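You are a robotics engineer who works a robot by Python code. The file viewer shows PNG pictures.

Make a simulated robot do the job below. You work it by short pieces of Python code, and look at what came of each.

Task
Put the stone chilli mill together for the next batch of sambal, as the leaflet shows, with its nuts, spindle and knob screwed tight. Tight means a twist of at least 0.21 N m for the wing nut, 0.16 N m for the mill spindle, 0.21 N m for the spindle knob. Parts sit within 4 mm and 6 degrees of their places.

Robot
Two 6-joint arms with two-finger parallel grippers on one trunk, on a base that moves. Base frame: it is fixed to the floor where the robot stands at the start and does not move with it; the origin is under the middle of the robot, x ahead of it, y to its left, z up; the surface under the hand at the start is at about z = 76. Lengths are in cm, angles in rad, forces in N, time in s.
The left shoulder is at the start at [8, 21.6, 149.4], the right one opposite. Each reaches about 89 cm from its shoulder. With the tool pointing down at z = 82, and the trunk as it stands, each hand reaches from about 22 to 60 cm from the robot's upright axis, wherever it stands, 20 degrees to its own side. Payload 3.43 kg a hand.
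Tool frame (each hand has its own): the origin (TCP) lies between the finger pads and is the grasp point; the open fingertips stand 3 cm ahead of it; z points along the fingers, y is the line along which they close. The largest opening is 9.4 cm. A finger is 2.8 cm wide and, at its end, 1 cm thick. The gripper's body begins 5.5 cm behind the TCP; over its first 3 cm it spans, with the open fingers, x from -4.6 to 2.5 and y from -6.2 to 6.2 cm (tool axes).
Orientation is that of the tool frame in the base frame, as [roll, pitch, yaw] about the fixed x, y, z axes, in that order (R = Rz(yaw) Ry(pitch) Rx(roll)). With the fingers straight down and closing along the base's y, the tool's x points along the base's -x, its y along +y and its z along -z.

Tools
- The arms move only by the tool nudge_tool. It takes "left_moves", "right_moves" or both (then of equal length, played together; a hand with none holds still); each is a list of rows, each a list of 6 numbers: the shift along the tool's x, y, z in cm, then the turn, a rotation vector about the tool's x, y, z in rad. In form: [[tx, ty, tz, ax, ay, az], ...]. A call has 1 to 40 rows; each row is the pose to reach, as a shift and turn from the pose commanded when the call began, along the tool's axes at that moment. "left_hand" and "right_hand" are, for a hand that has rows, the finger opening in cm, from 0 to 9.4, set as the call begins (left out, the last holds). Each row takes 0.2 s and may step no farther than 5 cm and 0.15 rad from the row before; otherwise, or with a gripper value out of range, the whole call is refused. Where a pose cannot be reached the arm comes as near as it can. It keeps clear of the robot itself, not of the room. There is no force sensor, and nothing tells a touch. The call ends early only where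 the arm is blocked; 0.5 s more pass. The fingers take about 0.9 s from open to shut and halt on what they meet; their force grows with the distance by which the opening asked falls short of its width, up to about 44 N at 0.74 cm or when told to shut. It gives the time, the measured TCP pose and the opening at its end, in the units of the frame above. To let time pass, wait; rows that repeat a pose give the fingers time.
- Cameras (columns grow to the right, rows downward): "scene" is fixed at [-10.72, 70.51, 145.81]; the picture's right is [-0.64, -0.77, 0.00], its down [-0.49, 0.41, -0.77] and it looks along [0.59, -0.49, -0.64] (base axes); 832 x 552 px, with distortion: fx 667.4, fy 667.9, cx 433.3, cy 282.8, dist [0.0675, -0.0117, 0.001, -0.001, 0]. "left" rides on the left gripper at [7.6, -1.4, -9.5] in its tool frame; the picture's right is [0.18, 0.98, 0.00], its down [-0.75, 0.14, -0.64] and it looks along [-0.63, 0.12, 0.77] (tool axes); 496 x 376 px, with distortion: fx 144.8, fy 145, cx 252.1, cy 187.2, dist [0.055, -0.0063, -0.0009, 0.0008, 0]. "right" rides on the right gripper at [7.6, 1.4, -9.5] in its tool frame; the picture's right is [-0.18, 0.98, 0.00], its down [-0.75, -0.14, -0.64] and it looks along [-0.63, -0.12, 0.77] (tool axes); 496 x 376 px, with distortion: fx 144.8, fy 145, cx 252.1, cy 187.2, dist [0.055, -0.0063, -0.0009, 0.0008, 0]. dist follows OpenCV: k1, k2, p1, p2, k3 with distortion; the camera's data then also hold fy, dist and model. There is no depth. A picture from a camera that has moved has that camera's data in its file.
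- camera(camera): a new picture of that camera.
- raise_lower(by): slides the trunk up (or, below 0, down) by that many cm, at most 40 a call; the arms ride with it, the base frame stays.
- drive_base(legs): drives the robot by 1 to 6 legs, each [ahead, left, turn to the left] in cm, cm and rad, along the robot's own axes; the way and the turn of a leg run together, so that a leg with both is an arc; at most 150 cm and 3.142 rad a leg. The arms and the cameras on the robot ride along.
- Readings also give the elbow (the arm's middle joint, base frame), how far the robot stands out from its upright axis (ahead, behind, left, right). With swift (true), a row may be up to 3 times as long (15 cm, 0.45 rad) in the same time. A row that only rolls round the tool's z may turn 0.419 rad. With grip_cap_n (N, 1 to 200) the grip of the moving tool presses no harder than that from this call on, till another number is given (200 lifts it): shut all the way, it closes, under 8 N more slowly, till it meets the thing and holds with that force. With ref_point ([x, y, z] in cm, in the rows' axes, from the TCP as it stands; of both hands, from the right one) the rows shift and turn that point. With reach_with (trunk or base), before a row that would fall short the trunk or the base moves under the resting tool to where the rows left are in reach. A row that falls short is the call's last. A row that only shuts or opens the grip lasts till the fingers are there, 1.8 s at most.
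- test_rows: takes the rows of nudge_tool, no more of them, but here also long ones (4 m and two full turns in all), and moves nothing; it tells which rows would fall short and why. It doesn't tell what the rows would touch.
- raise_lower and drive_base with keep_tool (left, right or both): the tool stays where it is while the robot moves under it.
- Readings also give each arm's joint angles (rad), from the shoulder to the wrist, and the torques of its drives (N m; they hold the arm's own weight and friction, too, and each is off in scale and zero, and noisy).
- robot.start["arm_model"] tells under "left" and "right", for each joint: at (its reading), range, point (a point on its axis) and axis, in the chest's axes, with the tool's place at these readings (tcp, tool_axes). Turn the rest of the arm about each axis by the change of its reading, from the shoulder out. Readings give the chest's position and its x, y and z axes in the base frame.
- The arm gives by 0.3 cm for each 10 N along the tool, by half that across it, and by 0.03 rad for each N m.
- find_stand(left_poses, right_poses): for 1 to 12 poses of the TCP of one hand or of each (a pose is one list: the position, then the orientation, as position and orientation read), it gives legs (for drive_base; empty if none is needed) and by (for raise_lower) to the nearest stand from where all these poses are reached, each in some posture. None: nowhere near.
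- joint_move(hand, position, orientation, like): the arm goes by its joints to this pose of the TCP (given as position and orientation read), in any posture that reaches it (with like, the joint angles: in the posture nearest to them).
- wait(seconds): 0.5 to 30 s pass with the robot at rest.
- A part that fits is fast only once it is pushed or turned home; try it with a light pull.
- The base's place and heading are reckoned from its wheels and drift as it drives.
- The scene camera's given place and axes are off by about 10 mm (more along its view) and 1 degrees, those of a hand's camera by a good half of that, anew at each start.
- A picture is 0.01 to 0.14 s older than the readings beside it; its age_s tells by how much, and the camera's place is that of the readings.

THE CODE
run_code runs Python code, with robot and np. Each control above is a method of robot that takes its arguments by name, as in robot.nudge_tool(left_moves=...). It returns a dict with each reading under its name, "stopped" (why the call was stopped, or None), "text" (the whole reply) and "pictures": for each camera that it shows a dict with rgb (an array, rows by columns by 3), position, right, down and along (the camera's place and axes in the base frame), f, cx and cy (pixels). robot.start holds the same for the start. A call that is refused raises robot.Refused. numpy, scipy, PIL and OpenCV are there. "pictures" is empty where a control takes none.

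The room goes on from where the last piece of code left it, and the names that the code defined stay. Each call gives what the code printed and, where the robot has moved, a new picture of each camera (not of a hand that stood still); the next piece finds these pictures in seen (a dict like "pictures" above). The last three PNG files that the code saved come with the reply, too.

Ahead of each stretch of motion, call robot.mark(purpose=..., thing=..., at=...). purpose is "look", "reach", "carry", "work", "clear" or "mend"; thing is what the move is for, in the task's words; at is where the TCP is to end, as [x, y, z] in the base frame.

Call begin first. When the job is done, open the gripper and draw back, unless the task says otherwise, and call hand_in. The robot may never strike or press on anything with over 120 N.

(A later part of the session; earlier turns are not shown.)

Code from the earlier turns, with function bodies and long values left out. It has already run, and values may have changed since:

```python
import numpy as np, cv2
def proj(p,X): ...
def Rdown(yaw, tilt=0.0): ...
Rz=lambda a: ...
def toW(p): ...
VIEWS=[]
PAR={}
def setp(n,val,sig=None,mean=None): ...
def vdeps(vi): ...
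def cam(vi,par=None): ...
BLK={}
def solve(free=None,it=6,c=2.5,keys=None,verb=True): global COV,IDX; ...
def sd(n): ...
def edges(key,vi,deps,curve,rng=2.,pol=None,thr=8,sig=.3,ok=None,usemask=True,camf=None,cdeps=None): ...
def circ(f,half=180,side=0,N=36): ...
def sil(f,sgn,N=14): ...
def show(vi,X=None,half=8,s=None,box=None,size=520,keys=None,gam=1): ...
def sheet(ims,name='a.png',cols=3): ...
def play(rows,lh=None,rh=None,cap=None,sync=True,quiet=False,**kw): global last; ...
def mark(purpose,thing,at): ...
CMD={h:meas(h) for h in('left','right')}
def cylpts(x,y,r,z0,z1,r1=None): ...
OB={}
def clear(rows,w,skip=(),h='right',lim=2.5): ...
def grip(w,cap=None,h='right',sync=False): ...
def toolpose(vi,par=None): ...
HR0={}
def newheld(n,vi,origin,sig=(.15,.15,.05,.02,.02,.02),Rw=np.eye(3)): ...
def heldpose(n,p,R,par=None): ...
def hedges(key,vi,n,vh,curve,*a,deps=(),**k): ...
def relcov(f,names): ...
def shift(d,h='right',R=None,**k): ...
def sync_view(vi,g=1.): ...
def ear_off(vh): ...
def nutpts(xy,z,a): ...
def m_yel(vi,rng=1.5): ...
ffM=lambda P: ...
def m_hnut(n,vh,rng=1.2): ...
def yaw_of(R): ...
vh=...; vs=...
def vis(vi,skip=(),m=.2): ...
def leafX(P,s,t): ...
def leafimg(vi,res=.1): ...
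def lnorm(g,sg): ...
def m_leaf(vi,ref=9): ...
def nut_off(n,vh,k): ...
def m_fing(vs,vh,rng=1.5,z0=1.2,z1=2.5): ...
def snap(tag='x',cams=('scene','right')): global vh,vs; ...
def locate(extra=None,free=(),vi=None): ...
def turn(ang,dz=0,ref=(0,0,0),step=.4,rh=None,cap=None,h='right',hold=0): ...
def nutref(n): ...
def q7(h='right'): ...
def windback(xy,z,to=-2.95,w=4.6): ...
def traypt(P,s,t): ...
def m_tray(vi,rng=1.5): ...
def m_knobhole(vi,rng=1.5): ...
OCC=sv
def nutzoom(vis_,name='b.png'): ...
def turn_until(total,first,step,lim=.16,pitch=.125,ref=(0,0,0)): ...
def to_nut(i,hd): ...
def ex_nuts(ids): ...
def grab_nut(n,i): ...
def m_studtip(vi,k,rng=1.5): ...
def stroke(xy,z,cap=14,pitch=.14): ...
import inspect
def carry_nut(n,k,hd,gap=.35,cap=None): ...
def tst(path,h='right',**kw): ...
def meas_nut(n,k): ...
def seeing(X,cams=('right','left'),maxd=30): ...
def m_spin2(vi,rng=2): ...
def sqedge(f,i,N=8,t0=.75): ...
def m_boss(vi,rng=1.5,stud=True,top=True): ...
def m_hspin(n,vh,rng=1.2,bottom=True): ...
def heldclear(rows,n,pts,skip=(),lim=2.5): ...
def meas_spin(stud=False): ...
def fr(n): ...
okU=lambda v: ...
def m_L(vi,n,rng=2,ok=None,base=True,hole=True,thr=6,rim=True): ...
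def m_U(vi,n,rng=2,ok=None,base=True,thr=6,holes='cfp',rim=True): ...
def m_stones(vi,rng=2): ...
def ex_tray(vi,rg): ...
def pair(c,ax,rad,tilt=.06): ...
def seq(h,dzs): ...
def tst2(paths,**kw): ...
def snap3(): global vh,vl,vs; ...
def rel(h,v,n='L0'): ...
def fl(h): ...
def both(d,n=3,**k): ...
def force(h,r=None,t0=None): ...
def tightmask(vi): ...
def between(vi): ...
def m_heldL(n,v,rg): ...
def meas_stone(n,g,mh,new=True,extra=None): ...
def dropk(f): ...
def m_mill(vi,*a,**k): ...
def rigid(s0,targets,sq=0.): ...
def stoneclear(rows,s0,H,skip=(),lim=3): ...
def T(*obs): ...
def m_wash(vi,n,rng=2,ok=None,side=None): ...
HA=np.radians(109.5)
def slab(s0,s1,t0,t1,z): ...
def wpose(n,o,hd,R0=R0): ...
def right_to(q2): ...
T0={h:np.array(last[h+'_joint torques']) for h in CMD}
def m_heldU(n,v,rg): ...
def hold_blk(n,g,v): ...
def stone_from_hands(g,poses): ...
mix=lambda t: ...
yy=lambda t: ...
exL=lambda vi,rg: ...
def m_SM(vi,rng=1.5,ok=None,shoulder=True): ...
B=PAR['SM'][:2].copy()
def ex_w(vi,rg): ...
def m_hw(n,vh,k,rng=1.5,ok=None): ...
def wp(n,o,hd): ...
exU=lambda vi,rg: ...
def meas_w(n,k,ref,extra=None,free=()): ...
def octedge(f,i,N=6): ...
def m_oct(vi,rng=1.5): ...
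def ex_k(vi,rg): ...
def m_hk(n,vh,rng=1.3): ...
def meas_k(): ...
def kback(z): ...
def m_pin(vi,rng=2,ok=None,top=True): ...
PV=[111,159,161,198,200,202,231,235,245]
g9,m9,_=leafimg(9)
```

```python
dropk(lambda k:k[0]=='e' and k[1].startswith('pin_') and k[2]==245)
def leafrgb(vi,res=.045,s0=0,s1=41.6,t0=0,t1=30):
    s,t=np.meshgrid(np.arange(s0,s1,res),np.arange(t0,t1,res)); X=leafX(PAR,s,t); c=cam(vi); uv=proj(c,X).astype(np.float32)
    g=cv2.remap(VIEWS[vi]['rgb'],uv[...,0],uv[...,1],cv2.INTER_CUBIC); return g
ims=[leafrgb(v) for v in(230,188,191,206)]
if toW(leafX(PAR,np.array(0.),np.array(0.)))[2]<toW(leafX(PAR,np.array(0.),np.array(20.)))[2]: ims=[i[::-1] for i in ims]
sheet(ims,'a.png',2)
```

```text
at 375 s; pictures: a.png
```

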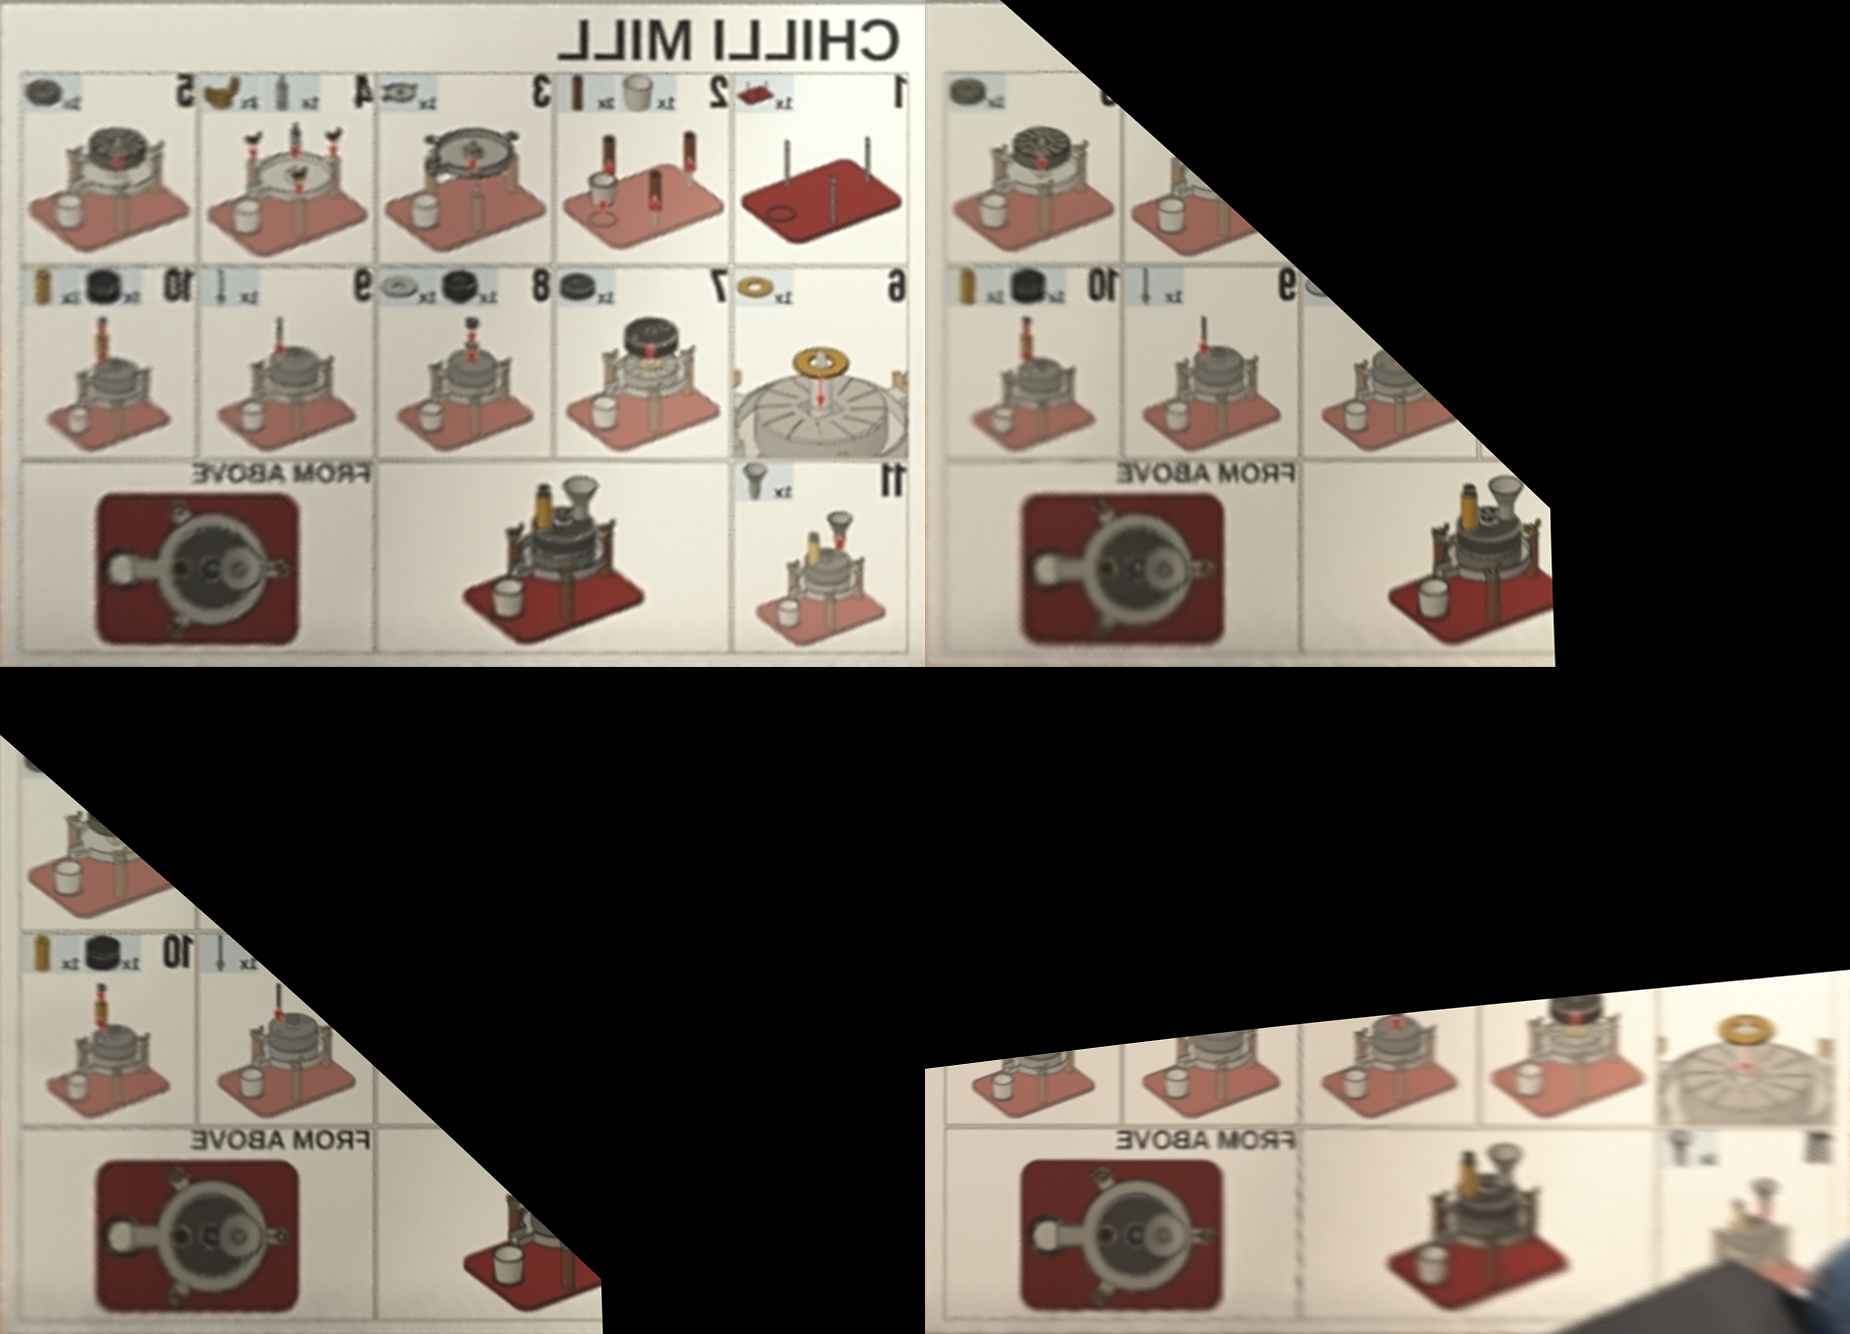

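```python
snap(); locate(exU,free=['UM']); print(PAR['UM'])
OB['knobM']=cylpts(*B,1.55,90.5,92.5); OCC['knobM']=(*B,1.55,90.4,92.5)
OB['pin']=np.vstack([cylpts(*PAR['pin'][:2],.4,79.3,86.25),cylpts(*PAR['pin'][:2],.83,78.2,79.3)])
sync_view(vh,.5)
p0,R0=CMD['right']; Rp=Rdown(HA,0); g=np.r_[PAR['pin'][:2],83.1]
path=[(p0+[0,0,2.8],R0),(np.r_[(.3*p0+.7*g)[:2],95],Rdown(np.radians(95),0)),(g+[0,0,8.5],Rp),(g+[0,0,4],Rp),(g,Rp)]
rows=tst2({'right':path},v=[2,4.2,4,3,1.8],w=.14,blend=.7); c_=clear(rows['right'],4.1,lim=1.8)
assert min(v[0] for k,v in c_.items() if k[0] in('pin','funnel'))>1
mark('clear','spindle knob',p0+[0,0,2.8]); grip(4.1)
mark('reach','handle pin',g)
r=play(rows,sync=False)
snap()
def ex_p(vi,rg): ex_tray(vi,rg); m_pin(vi,rg,top=False)
locate(ex_p); p,R=toolpose(vh); q=(np.r_[PAR['pin'][:2],PAR['pin'][5]]-p)@R; print('collar bottom in tool',q,'tool-cmd',p-CMD['right'][0],R[:,2])
sheet([show(vh,box=(0,0,496,376),size=800),show(vh,box=(205,110,305,215),size=650,gam=.7)],'a.png',2)
```

```text
views x {'scene': 258, 'right': 259}
[46.087 20.472 86.776 -0.004  0.004  0.52 ]
sync [ 0.05  0.09 -0.12] [-0.003 -0.01   0.006]
16 every row is in reach
clearance {('spindle', 'tip'): (1.64, 0), ('uppM', 'tip'): (1.31, 0), ('knobM', 'tip'): (0.5, 0), ('knobM', 'finger'): (1.66, 0), ('pin', 'tip'): (1.46, 15), ('pin', 'finger'): (1.67, 13)}
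right t=376.6 at [45.84 20.48 94.25] W [50.2  -0.81 94.25] err [-0.3  -0.    0.11] [-0.001 -0.005 -0.004] w 4.09 q [-0.517, 0.014, 0.0, 1.796, -0.003, -1.808, 0.206] tq [-0.62, 6.77, 0.31, 8.14, 0.09, -0.25, -0.1] chest [8.62, 7.21, 147.08]
right t=380.3 at [52.43 -8.13 83.37] W [ 44.08 -29.53  83.37] err [-0.27 -0.07  0.27] [ 0.     0.005 -0.005] w 4.09 q [0.407, -0.202, 0.0, 1.669, 0.0, -1.471, -1.878] tq [-1.27, 3.64, 0.29, 8.26, -0.01, -0.3, 0.04] chest [8.63, 7.21, 147.08]
views x {'scene': 260, 'right': 261}
collar bottom in tool [ 0.353 -0.411  5.036] tool-cmd [-0.486  0.195  0.157] [-0.004  0.    -1.   ]
at 380 s; pictures: scene, right, a.png
```

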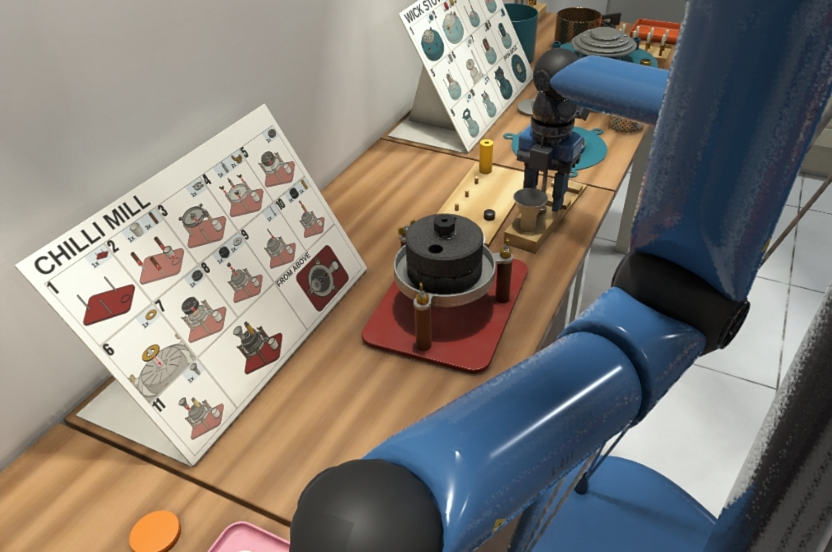

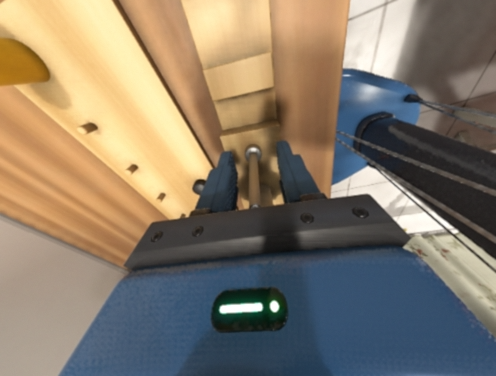

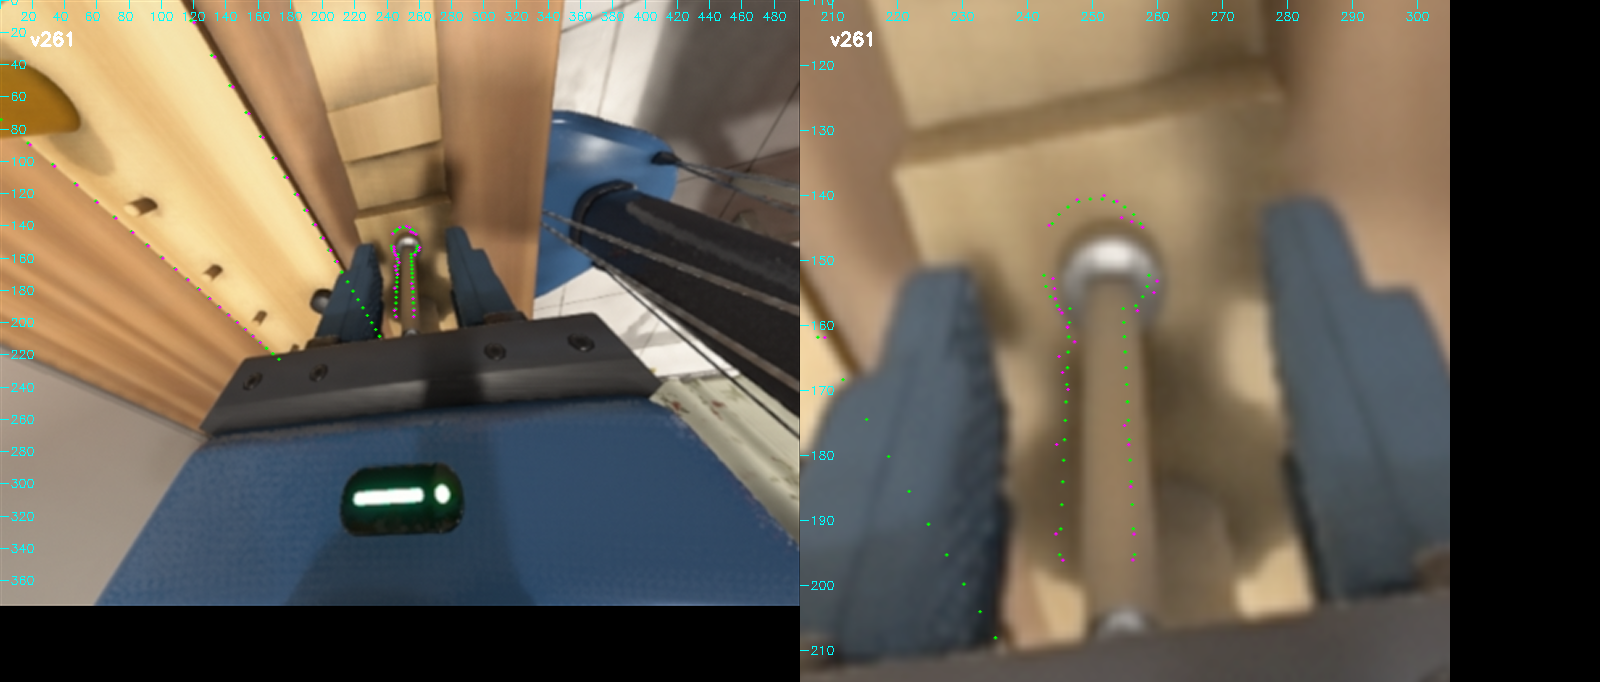

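```python
dropk(lambda k:k[0]=='e' and k[2]==vh); PAR['v%d'%vh][:]=0
def pts_blk(key,v,f,uv,deps,sig=.5):
    uv=np.array(uv,float); BLK['p',v,key]=(vdeps(v)+deps,lambda P:((proj(cam(v,P),f(P))-uv)/sig).ravel())
pts_blk('pin',vh,lambda P:np.array([[*P['pin'][:2],P['pin'][6]]]),[[253,153.3]],['pin'])
solve(['v%d'%vh],verb=False); print(PAR['v%d'%vh])
for it in range(3):
    m_pin(vh,1.0,top=False); m_tray(vh,2); m_yel(vh,2); solve(['v%d'%vh],verb=False)
p,R=toolpose(vh); q=(np.r_[PAR['pin'][:2],PAR['pin'][5]]-p)@R; print('collar bottom in tool',q,'tool-cmd',p-CMD['right'][0],R[:,2],PAR['v%d'%vh])
sheet([show(vh,box=(0,0,300,230),size=900),show(vh,box=(205,110,305,215),size=650,gam=.7)],'a.png',2)
```

```text
[ 0.001 -0.    -0.     0.104  0.103  0.044]
collar bottom in tool [ 0.222 -0.212  4.906] tool-cmd [-0.252  0.14   0.026] [-0.004 -0.    -1.   ] [ 0.001 -0.    -0.001  0.231  0.104  0.042]
at 380 s; pictures: a.png
```

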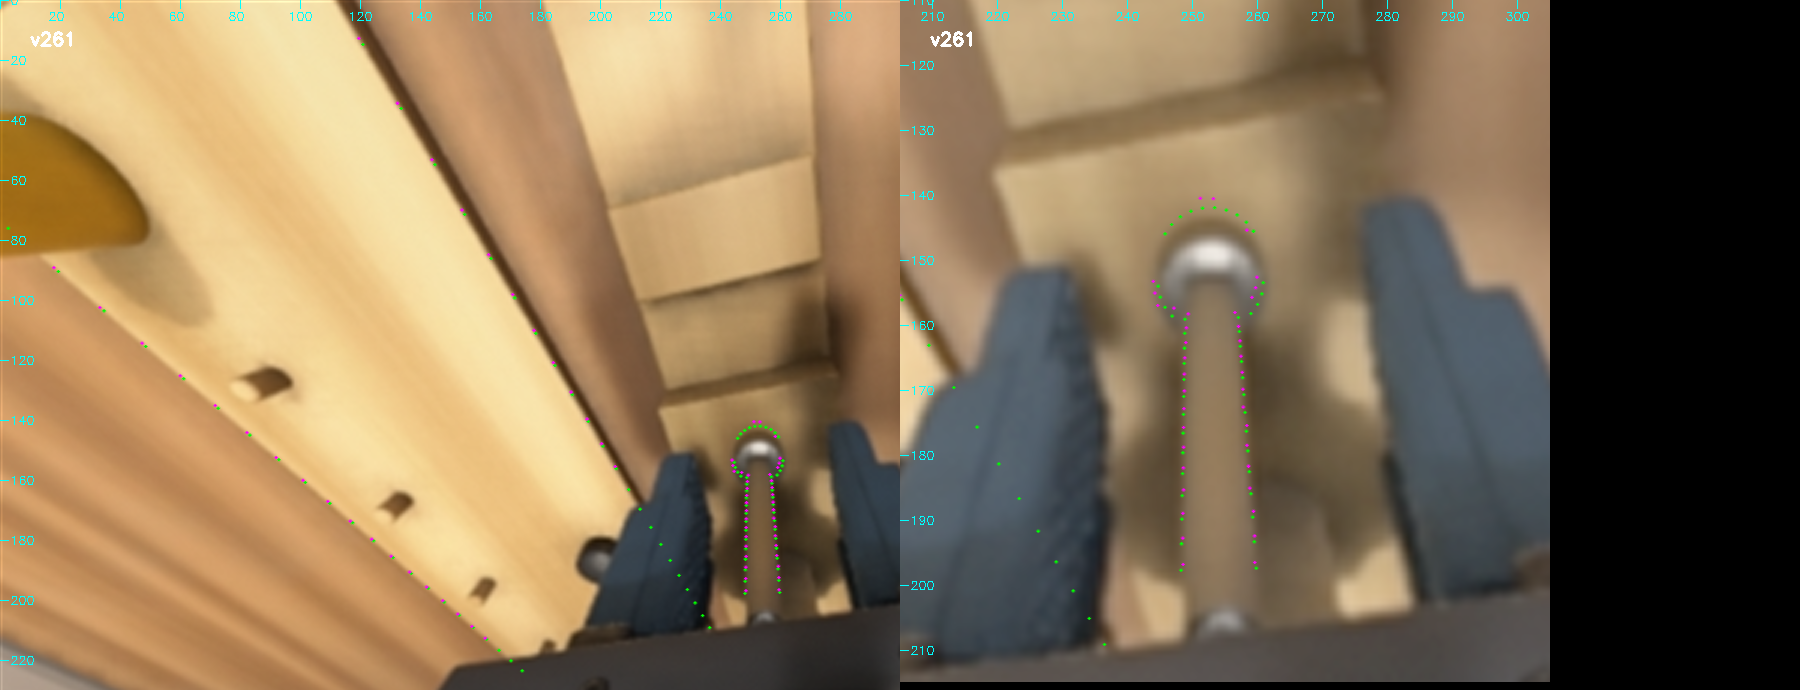

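```python
sync_view(vh,.8); CM=CMD['right']; tgt=(CM[0]+R@[.12,-.15,0],CM[1])
play({'right':[tgt,tgt,tgt]},rh=0,cap=35,sync=False)
snap()
for it in range(4):
    m_pin(vh,1.2,top=False) if it>0 else None; m_tray(vh,2.5); solve(['v%d'%vh],verb=False)
dropk(lambda k:k[0]=='e' and k[2]==vh and k[1].startswith('pin_'))
p,R=toolpose(vh); q=(np.r_[PAR['pin'][:2],PAR['pin'][5]]-p)@R; print('collar bottom in tool',q,'tool-cmd',p-CMD['right'][0],R[:,2],PAR['v%d'%vh])
sheet([show(vh,box=(0,0,300,230),size=900),show(vh,box=(225,130,285,215),size=500,gam=.7,keys=['zz'])],'a.png',2)
```

```text
sync [-0.25  0.14  0.03] [-0.     0.004 -0.004]
right t=381.3 at [52.5  -8.26 83.28] W [ 44.09 -29.67  83.28] err [-0.18 -0.25  0.16] [ 0.     0.003 -0.002] w 1.69 q [0.41, -0.197, 0.0, 1.662, 0.0, -1.47, -1.88] tq [-0.86, 4.1, 0.19, 7.58, 0.01, -0.16, -0.01] chest [8.64, 7.21, 147.08]
views x {'scene': 262, 'right': 263}
collar bottom in tool [-0.014 -0.076  4.805] tool-cmd [-0.035 -0.092 -0.096] [-0.002  0.001 -1.   ] [ 0.    -0.    -0.001  0.159  0.05  -0.046]
at 382 s; pictures: scene, right, a.png
```

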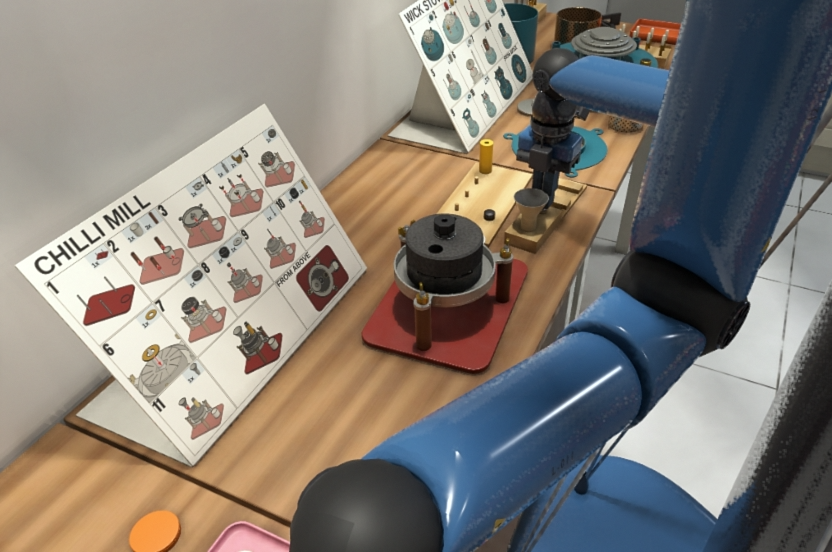

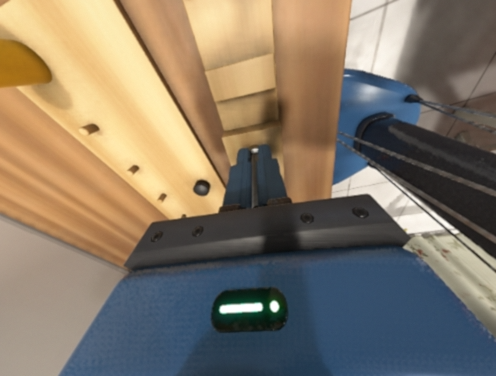

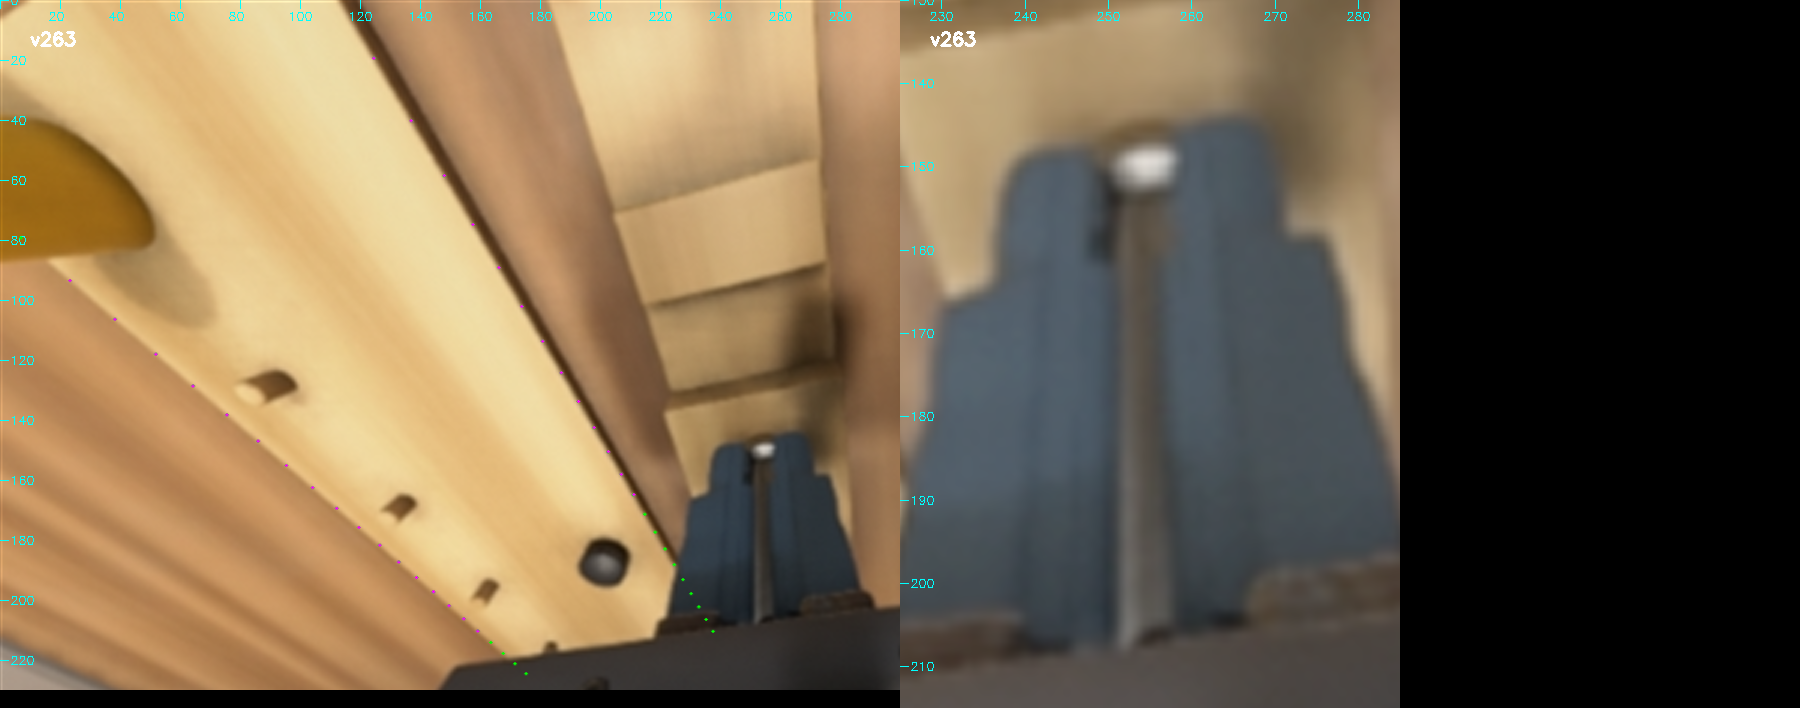

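```python
newheld('HN',vh,p+R@[0.0,-.03,4.86],(.1,.03,.08,.01,.01,.03),Rw=Rz(yaw_of(R)))
OB.pop('pin'); OCC.pop('pin'); sync_view(vh,.4)
def hole(k):
    o_,A=fr('UM')(PAR); U=PAR['US']; return o_+A@([0,-U[6],U[2]] if k=='p' else [0,U[4],U[2]])
HP_=hole('p'); print(HP_)
p0,R0=CMD['right']; o0,A0=heldpose('HN',p0,R0)
path=[wp('HN',o0+[0,0,2.4],109.5),wp('HN',o0+[0,0,9.5],107),wp('HN',np.r_[(.55*o0[:2]+.45*HP_[:2]),93.2],98),wp('HN',np.r_[HP_[:2]+[.05,-.3],93.5],90),wp('HN',np.r_[HP_[:2],HP_[2]+2.25],90)]
rows=tst2({'right':path},v=[1.2,3.5,4.2,4,.7],w=.14,blend=.7)
c_=clear(rows['right'],.8,lim=2); heldclear(rows['right'],'HN',np.vstack([cylpts(0,0,.82,0,1),cylpts(0,0,.4,-1.8,0)]))
mark('carry','handle pin',path[-1][0])
r=play(rows,sync=False)
snap(); o_=heldpose('HN',*toolpose(vh))[0]; OCC['held']=(o_[0],o_[1],.9,o_[2]-1.8,o_[2]+1.1)
exU2=lambda vi,rg:m_U(vi,'UM',rg,ok=vis(vi,['uppM','lowM','pan']),base=False,holes='fp')
locate(exU2,free=['UM']); OCC.pop('held'); o_,A=heldpose('HN',*toolpose(vh)); print('collar minus hole',o_-hole('p'),A[:,2],toolpose(vh)[0]-CMD['right'][0])
sheet([show(vh,box=(225,115,285,175),size=700,gam=.55),show(vs,hole('p')+[0,0,1.5],half=3.5,size=700,gam=.6)],'a.png',2)
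```

```text
sync [-0.03 -0.09 -0.1 ] [ 0.001  0.    -0.002]
[48.082 17.026 90.347]
14 every row is in reach
clearance {('funnel', 'finger'): (1.55, 1), ('funnel', 'tip'): (1.64, 2)}
held clearance {'block': (0.51, 0), 'hold': (1.83, 0), 'funnel': (2.21, 3), 'uppM': (0.38, 13), 'knobM': (1.57, 13)}
right t=384.7 at [47.93 16.81 97.46] W [50.54 -5.02 97.46] err [-0.12 -0.22  0.  ] [ 0.001  0.002 -0.   ] w 0.69 q [-0.405, -0.012, 0.0, 1.925, 0.002, -1.915, -0.728] tq [-0.27, 6.27, 0.21, 8.47, 0.15, -0.15, -0.08] chest [8.64, 7.19, 147.08]
views x {'scene': 264, 'right': 265}
collar minus hole [-0.085 -0.241  2.122] [-0.002 -0.001  1.   ] [-0.083 -0.252 -0.127]
at 385 s; pictures: scene, right, a.png
```

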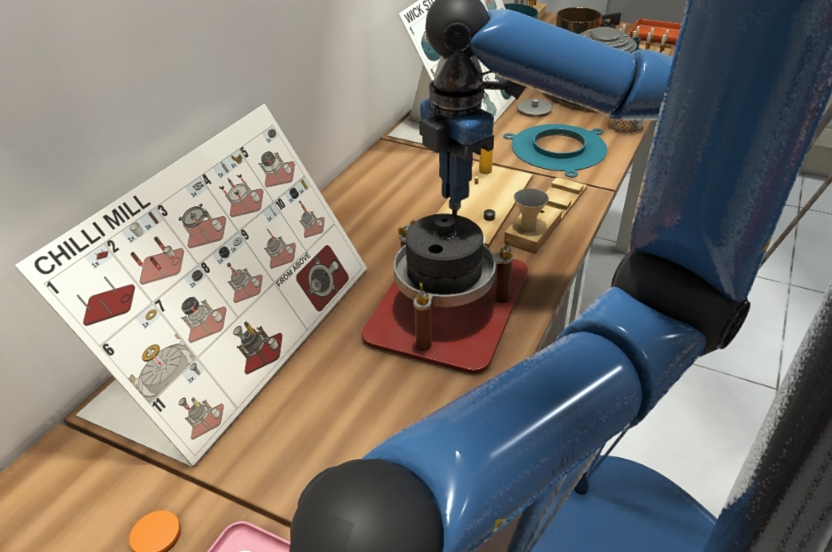

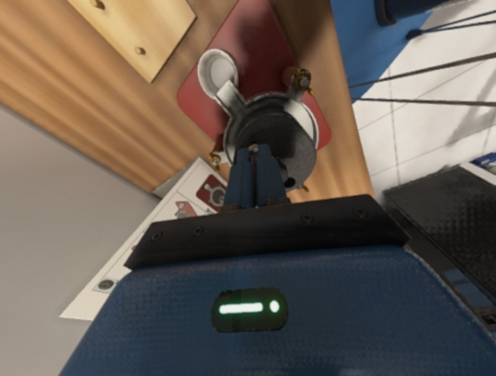

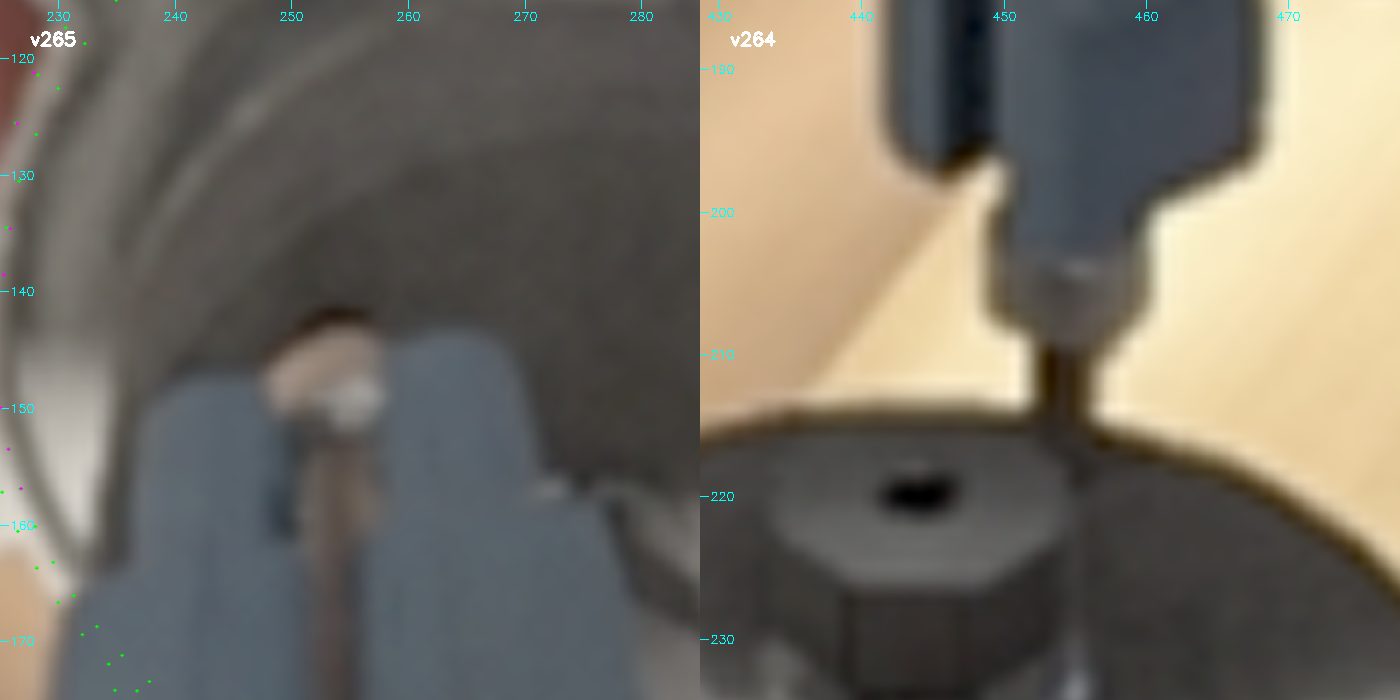

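```python
setp('stub',[.34],[.1])
def m_hn(vs,vh,rng=1.3,stub=True,col=True):
    rc=PAR['pin'][4]
    hedges('b',vh,'HN',vh,circ(lambda P:(0,0,0.03,rc),25,0,8),rng,thr=4,usemask=False,pol=(-1,-1,-1))
    dark=lambda X,uv:uv[:,1]<213
    for sg in(1,-1):
        if col: hedges('c%d'%sg,vs,'HN',vh,sil(lambda P:(0,0,rc,.15,.9),sg,5),rng,thr=6,pol=(1,1,1),ok=dark)
        if stub: hedges('s%d'%sg,vs,'HN',vh,sil(lambda P:(0,0,P['stub'][0],-1.3,-.75),sg,5),rng,thr=6,pol=(1,1,1),deps=['stub'],ok=dark)
def pin_off():
    o_,A=heldpose('HN',*toolpose(vh)); d,s_=relcov(lambda P:(lambda oa:oa[0]-1.5*oa[1][:,2])(heldpose('HN',*toolpose(vh,P),P)),['HN','v%d'%vh])
    print('end (1.5 below collar) minus hole',d-hole('p'),'+-',s_,'axis',A[:,2],'in tool',HR0['HN']@PAR['HN'][:3],PAR['HN'][3:],PAR['stub'],'tool-cmd',toolpose(vh)[0]-CMD['right'][0]); return d-hole('p')
for it in range(3): m_hn(vs,vh); solve(['HN','stub','v%d'%vh],verb=False)
d=pin_off()
sheet([show(vh,box=(225,115,285,175),size=700,gam=.55),show(vs,hole('p')+[0,0,1.5],half=3.5,size=700,gam=.6)],'a.png',2)
print(proj(cam(vs),hole('p')),proj(cam(vh),hole('p')))
```

```text
end (1.5 below collar) minus hole [-0.048 -0.196  0.517] +- [0.032 0.034 0.069] axis [-0.002 -0.002  1.   ] in tool [-0.03  -0.056  4.968] [-0.001 -0.002 -0.   ] [0.36] tool-cmd [-0.074 -0.239 -0.125]
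[453.134 218.404] [254.022 144.89 ]
at 385 s; pictures: a.png
```

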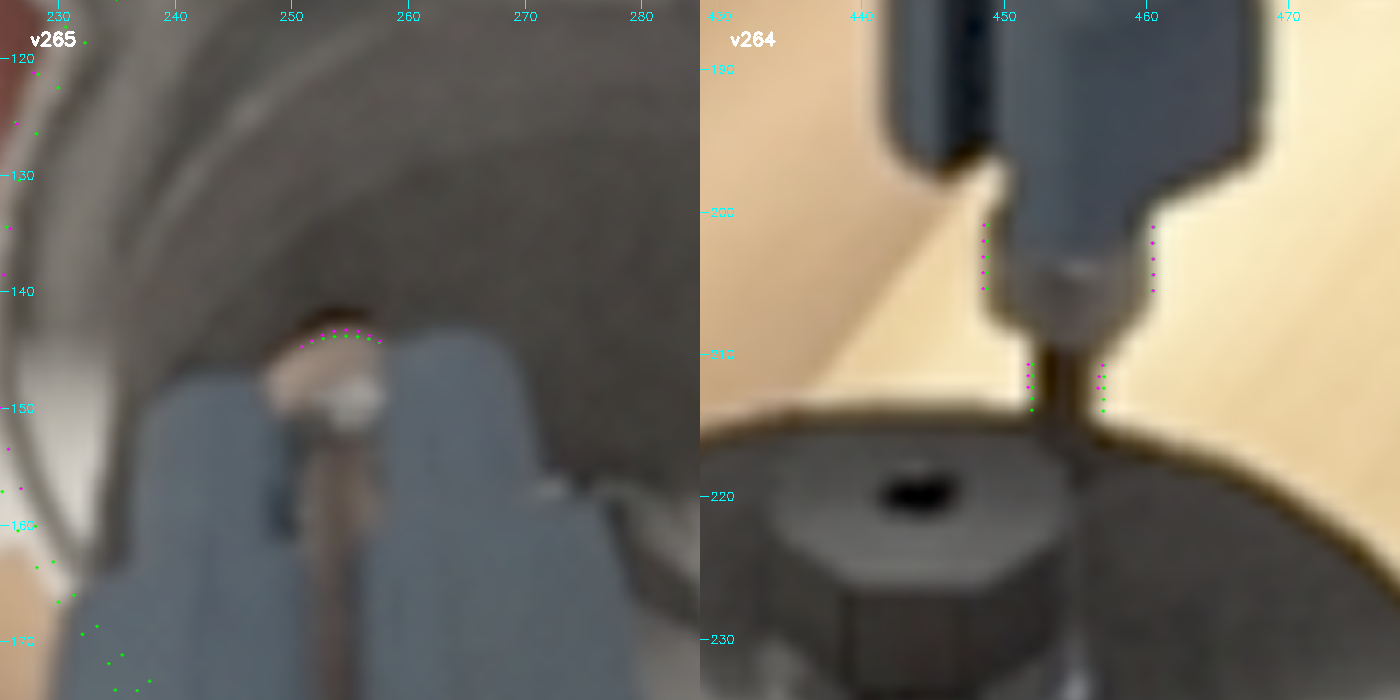

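```python
shift([.04,.15,-.15],n=1)
def meas_pin(stub=True,col=True):
    snap(); o_=heldpose('HN',*toolpose(vh))[0]; OCC['held']=(o_[0],o_[1],.9,o_[2]-1.8,o_[2]+1.1)
    locate(exU2,free=['UM']); OCC.pop('held')
    for it in range(3): m_hn(vs,vh,stub=stub,col=col); solve(['HN','stub','v%d'%vh],verb=False)
    d=pin_off(); sheet([show(vh,box=(225,115,285,175),size=700,gam=.55),show(vs,hole('p')+[0,0,1.5],half=3.5,size=700,gam=.6)],'a.png',2); return d
d=meas_pin()
```

```text
right t=385.2 at [48.02 17.06 97.32] W [50.73 -4.83 97.32] err [-0.07 -0.12  0.01] [ 0.001  0.002 -0.   ] w 0.69 q [-0.407, -0.007, 0.0, 1.916, 0.003, -1.908, -0.726] tq [-1.2, 6.98, 0.31, 8.19, -0.04, -0.27, 0.01] chest [8.64, 7.22, 147.08]
views x {'scene': 266, 'right': 267}
end (1.5 below collar) minus hole [0.032 0.007 0.303] +- [0.031 0.032 0.062] axis [-0.003 -0.003  1.   ] in tool [-0.031 -0.058  5.008] [-0.001 -0.002  0.   ] [0.378] tool-cmd [-0.044 -0.192 -0.147]
at 385 s; pictures: scene, a.png
```

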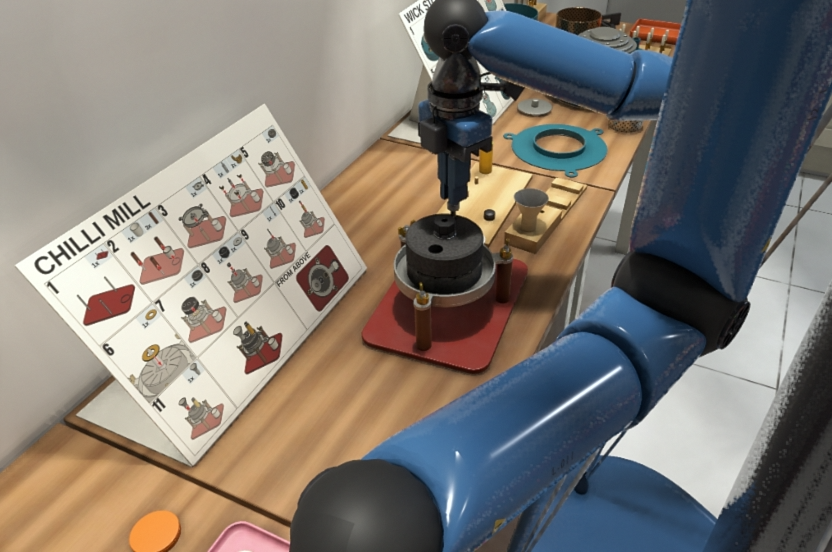

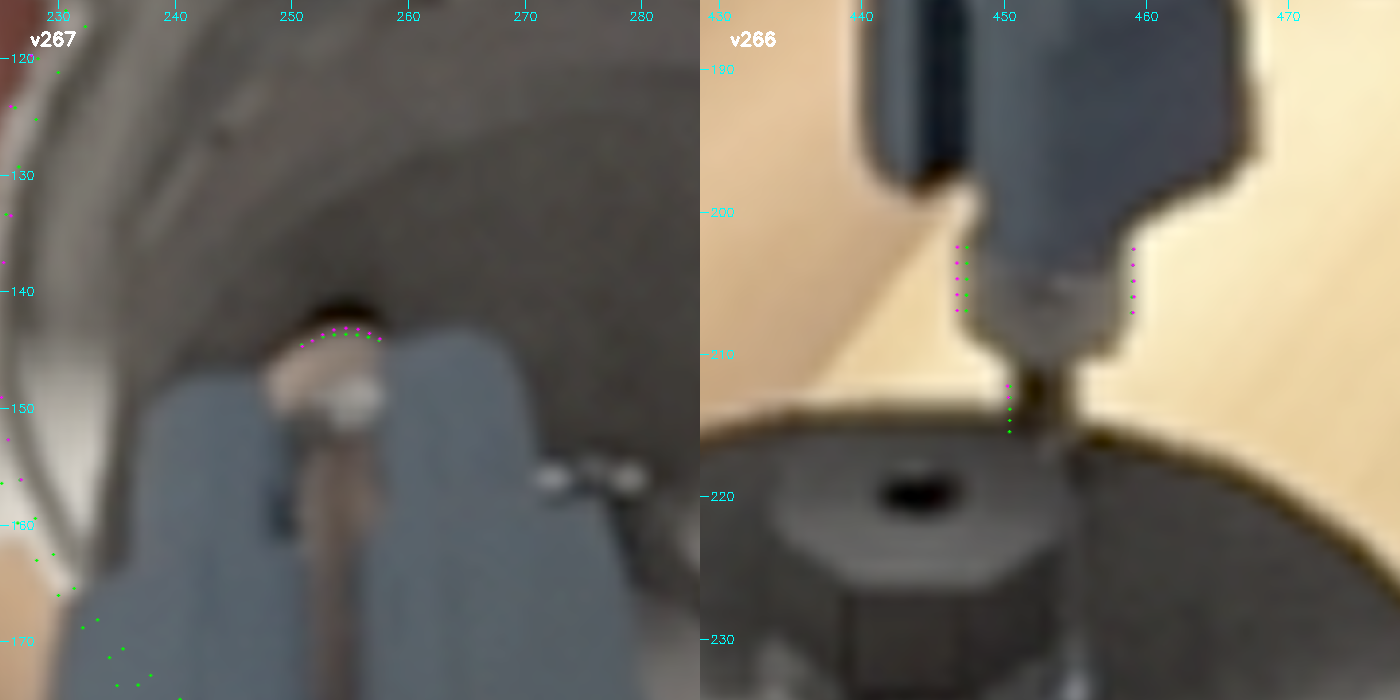

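```python
sync_view(vh,.6); T0['right']=np.array([-.8,6.8,.25,8.2,0.03,-.22,-.02])
mark('work','handle pin',[*hole('p')[:2],95.3])
shift([-.02,0,-.9],n=3); print(force('right'))
d=meas_pin(stub=False)
```

```text
sync [-0.04 -0.19 -0.15] [ 0.003 -0.    -0.002]
right t=386.3 at [48.11 17.03 96.34] W [50.8  -4.9  96.34] err [ 0.06 -0.03  0.02] [-0.     0.002  0.001] w 0.69 q [-0.407, -0.01, 0.0, 1.892, 0.002, -1.881, -0.726] tq [-0.43, 6.27, 0.17, 8.38, 0.21, -0.09, -0.09] chest [8.62, 7.18, 147.08]
[ 0.6  0.  -0.6]
views x {'scene': 268, 'right': 269}
end (1.5 below collar) minus hole [ 0.056  0.013 -0.588] +- [0.03  0.031 0.058] axis [-0.004 -0.     1.   ] in tool [-0.037 -0.054  5.007] [-0.001 -0.002 -0.   ] [0.377] tool-cmd [ 0.029 -0.058 -0.05 ]
at 386 s; pictures: scene, right, a.png
```

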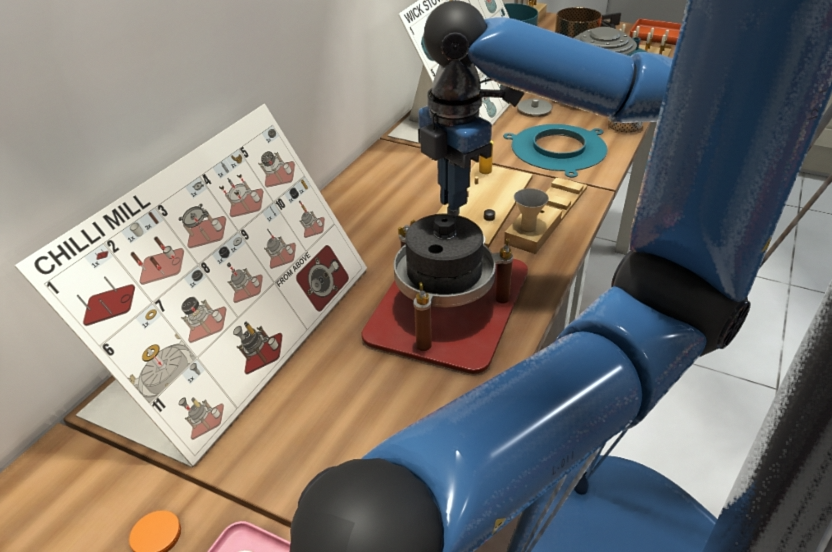

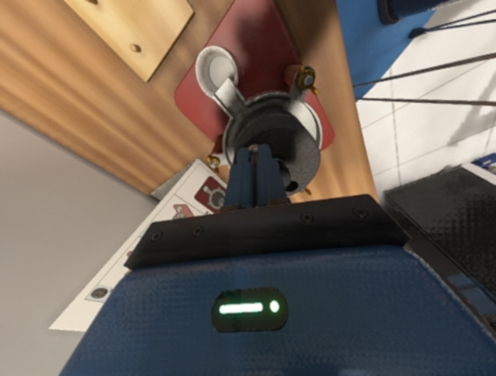

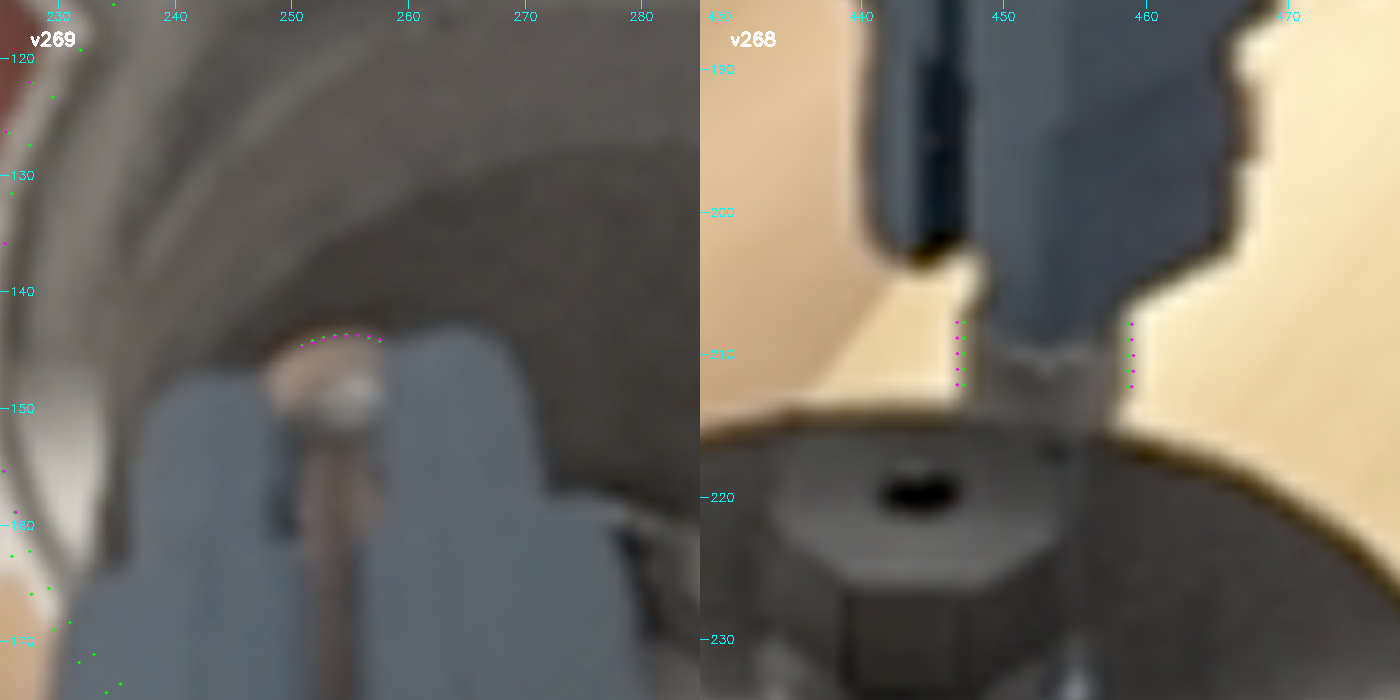

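```python
shift([-.03,0,-1.2],n=4); print(force('right'))
d=meas_pin(stub=False,col=False)
```

```text
right t=387.4 at [47.89 16.93 95.8 ] W [50.56 -4.9  95.8 ] err [-0.13 -0.13  0.68] [-0.    -0.003 -0.   ] w 0.69 q [-0.407, -0.014, 0.0, 1.874, -0.002, -1.857, -0.728] tq [-1.1, 3.91, 0.29, 3.23, 0.69, 0.43, -0.07] chest [8.48, 7.22, 147.0]
[  3.9  -0.1 -15.9]
views x {'scene': 270, 'right': 271}
end (1.5 below collar) minus hole [ 0.094 -0.063 -1.268] +- [0.029 0.031 0.061] axis [-0.008 -0.001  1.   ] in tool [-0.04  -0.053  4.996] [-0.001 -0.002 -0.   ] [0.376] tool-cmd [ 0.069 -0.141  0.458]
at 387 s; pictures: scene, right, a.png
```

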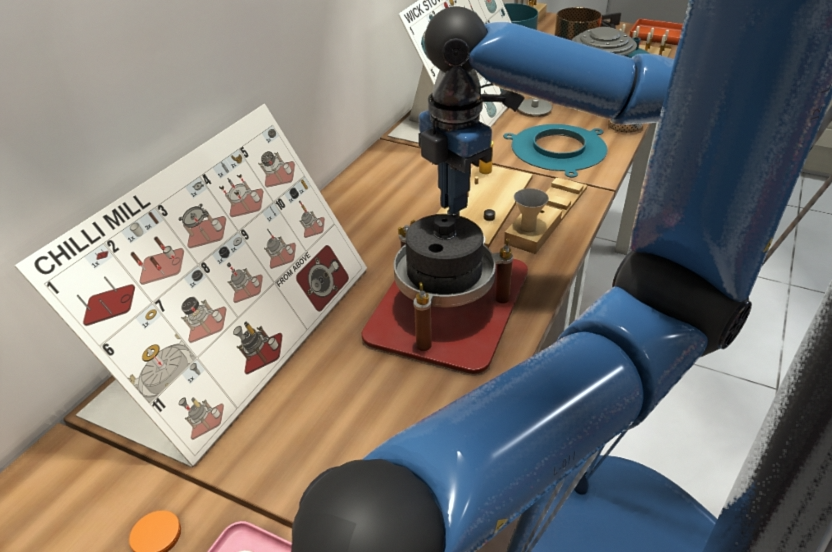

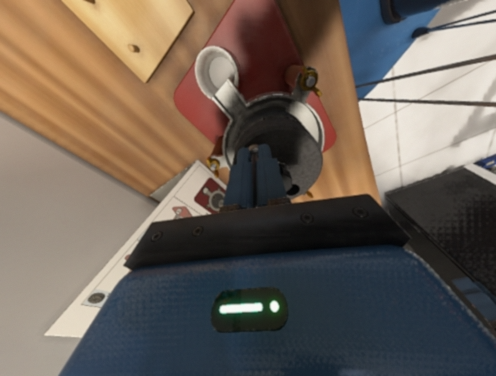

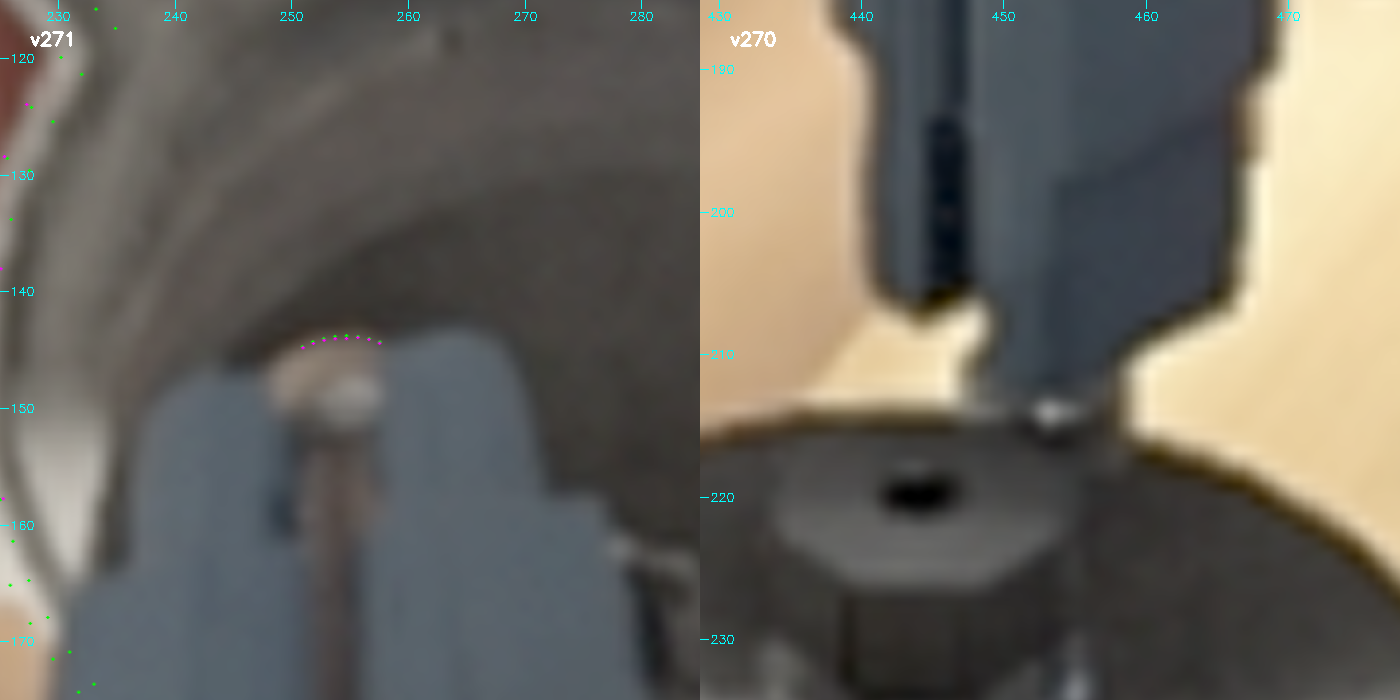

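```python
zA=toolpose(vh)[0][2]
shift([-.04,.03,-.42],n=3,rh=0,cap=200); print(force('right'))
d=meas_pin(stub=False,col=False); print('tool sank',zA-toolpose(vh)[0][2])
```

```text
right t=388.3 at [48.06 16.92 95.28] W [50.71 -4.98 95.28] err [ 0.08 -0.17  0.58] [ 0.002 -0.007 -0.002] w 0.69 q [-0.41, -0.019, 0.0, 1.869, -0.003, -1.843, -0.723] tq [-2.94, 3.49, 0.28, 2.77, 1.13, 0.02, 0.05] chest [8.55, 7.36, 147.05]
[  4.4   2.9 -15.8]
views x {'scene': 272, 'right': 273}
end (1.5 below collar) minus hole [ 0.095 -0.04  -1.515] +- [0.029 0.031 0.062] axis [-0.01  -0.003  1.   ] in tool [-0.041 -0.054  4.983] [-0.001 -0.002  0.   ] [0.374] tool-cmd [ 0.095 -0.162  0.619]
tool sank 0.2590409667881488
at 388 s; pictures: scene, right, a.png
```

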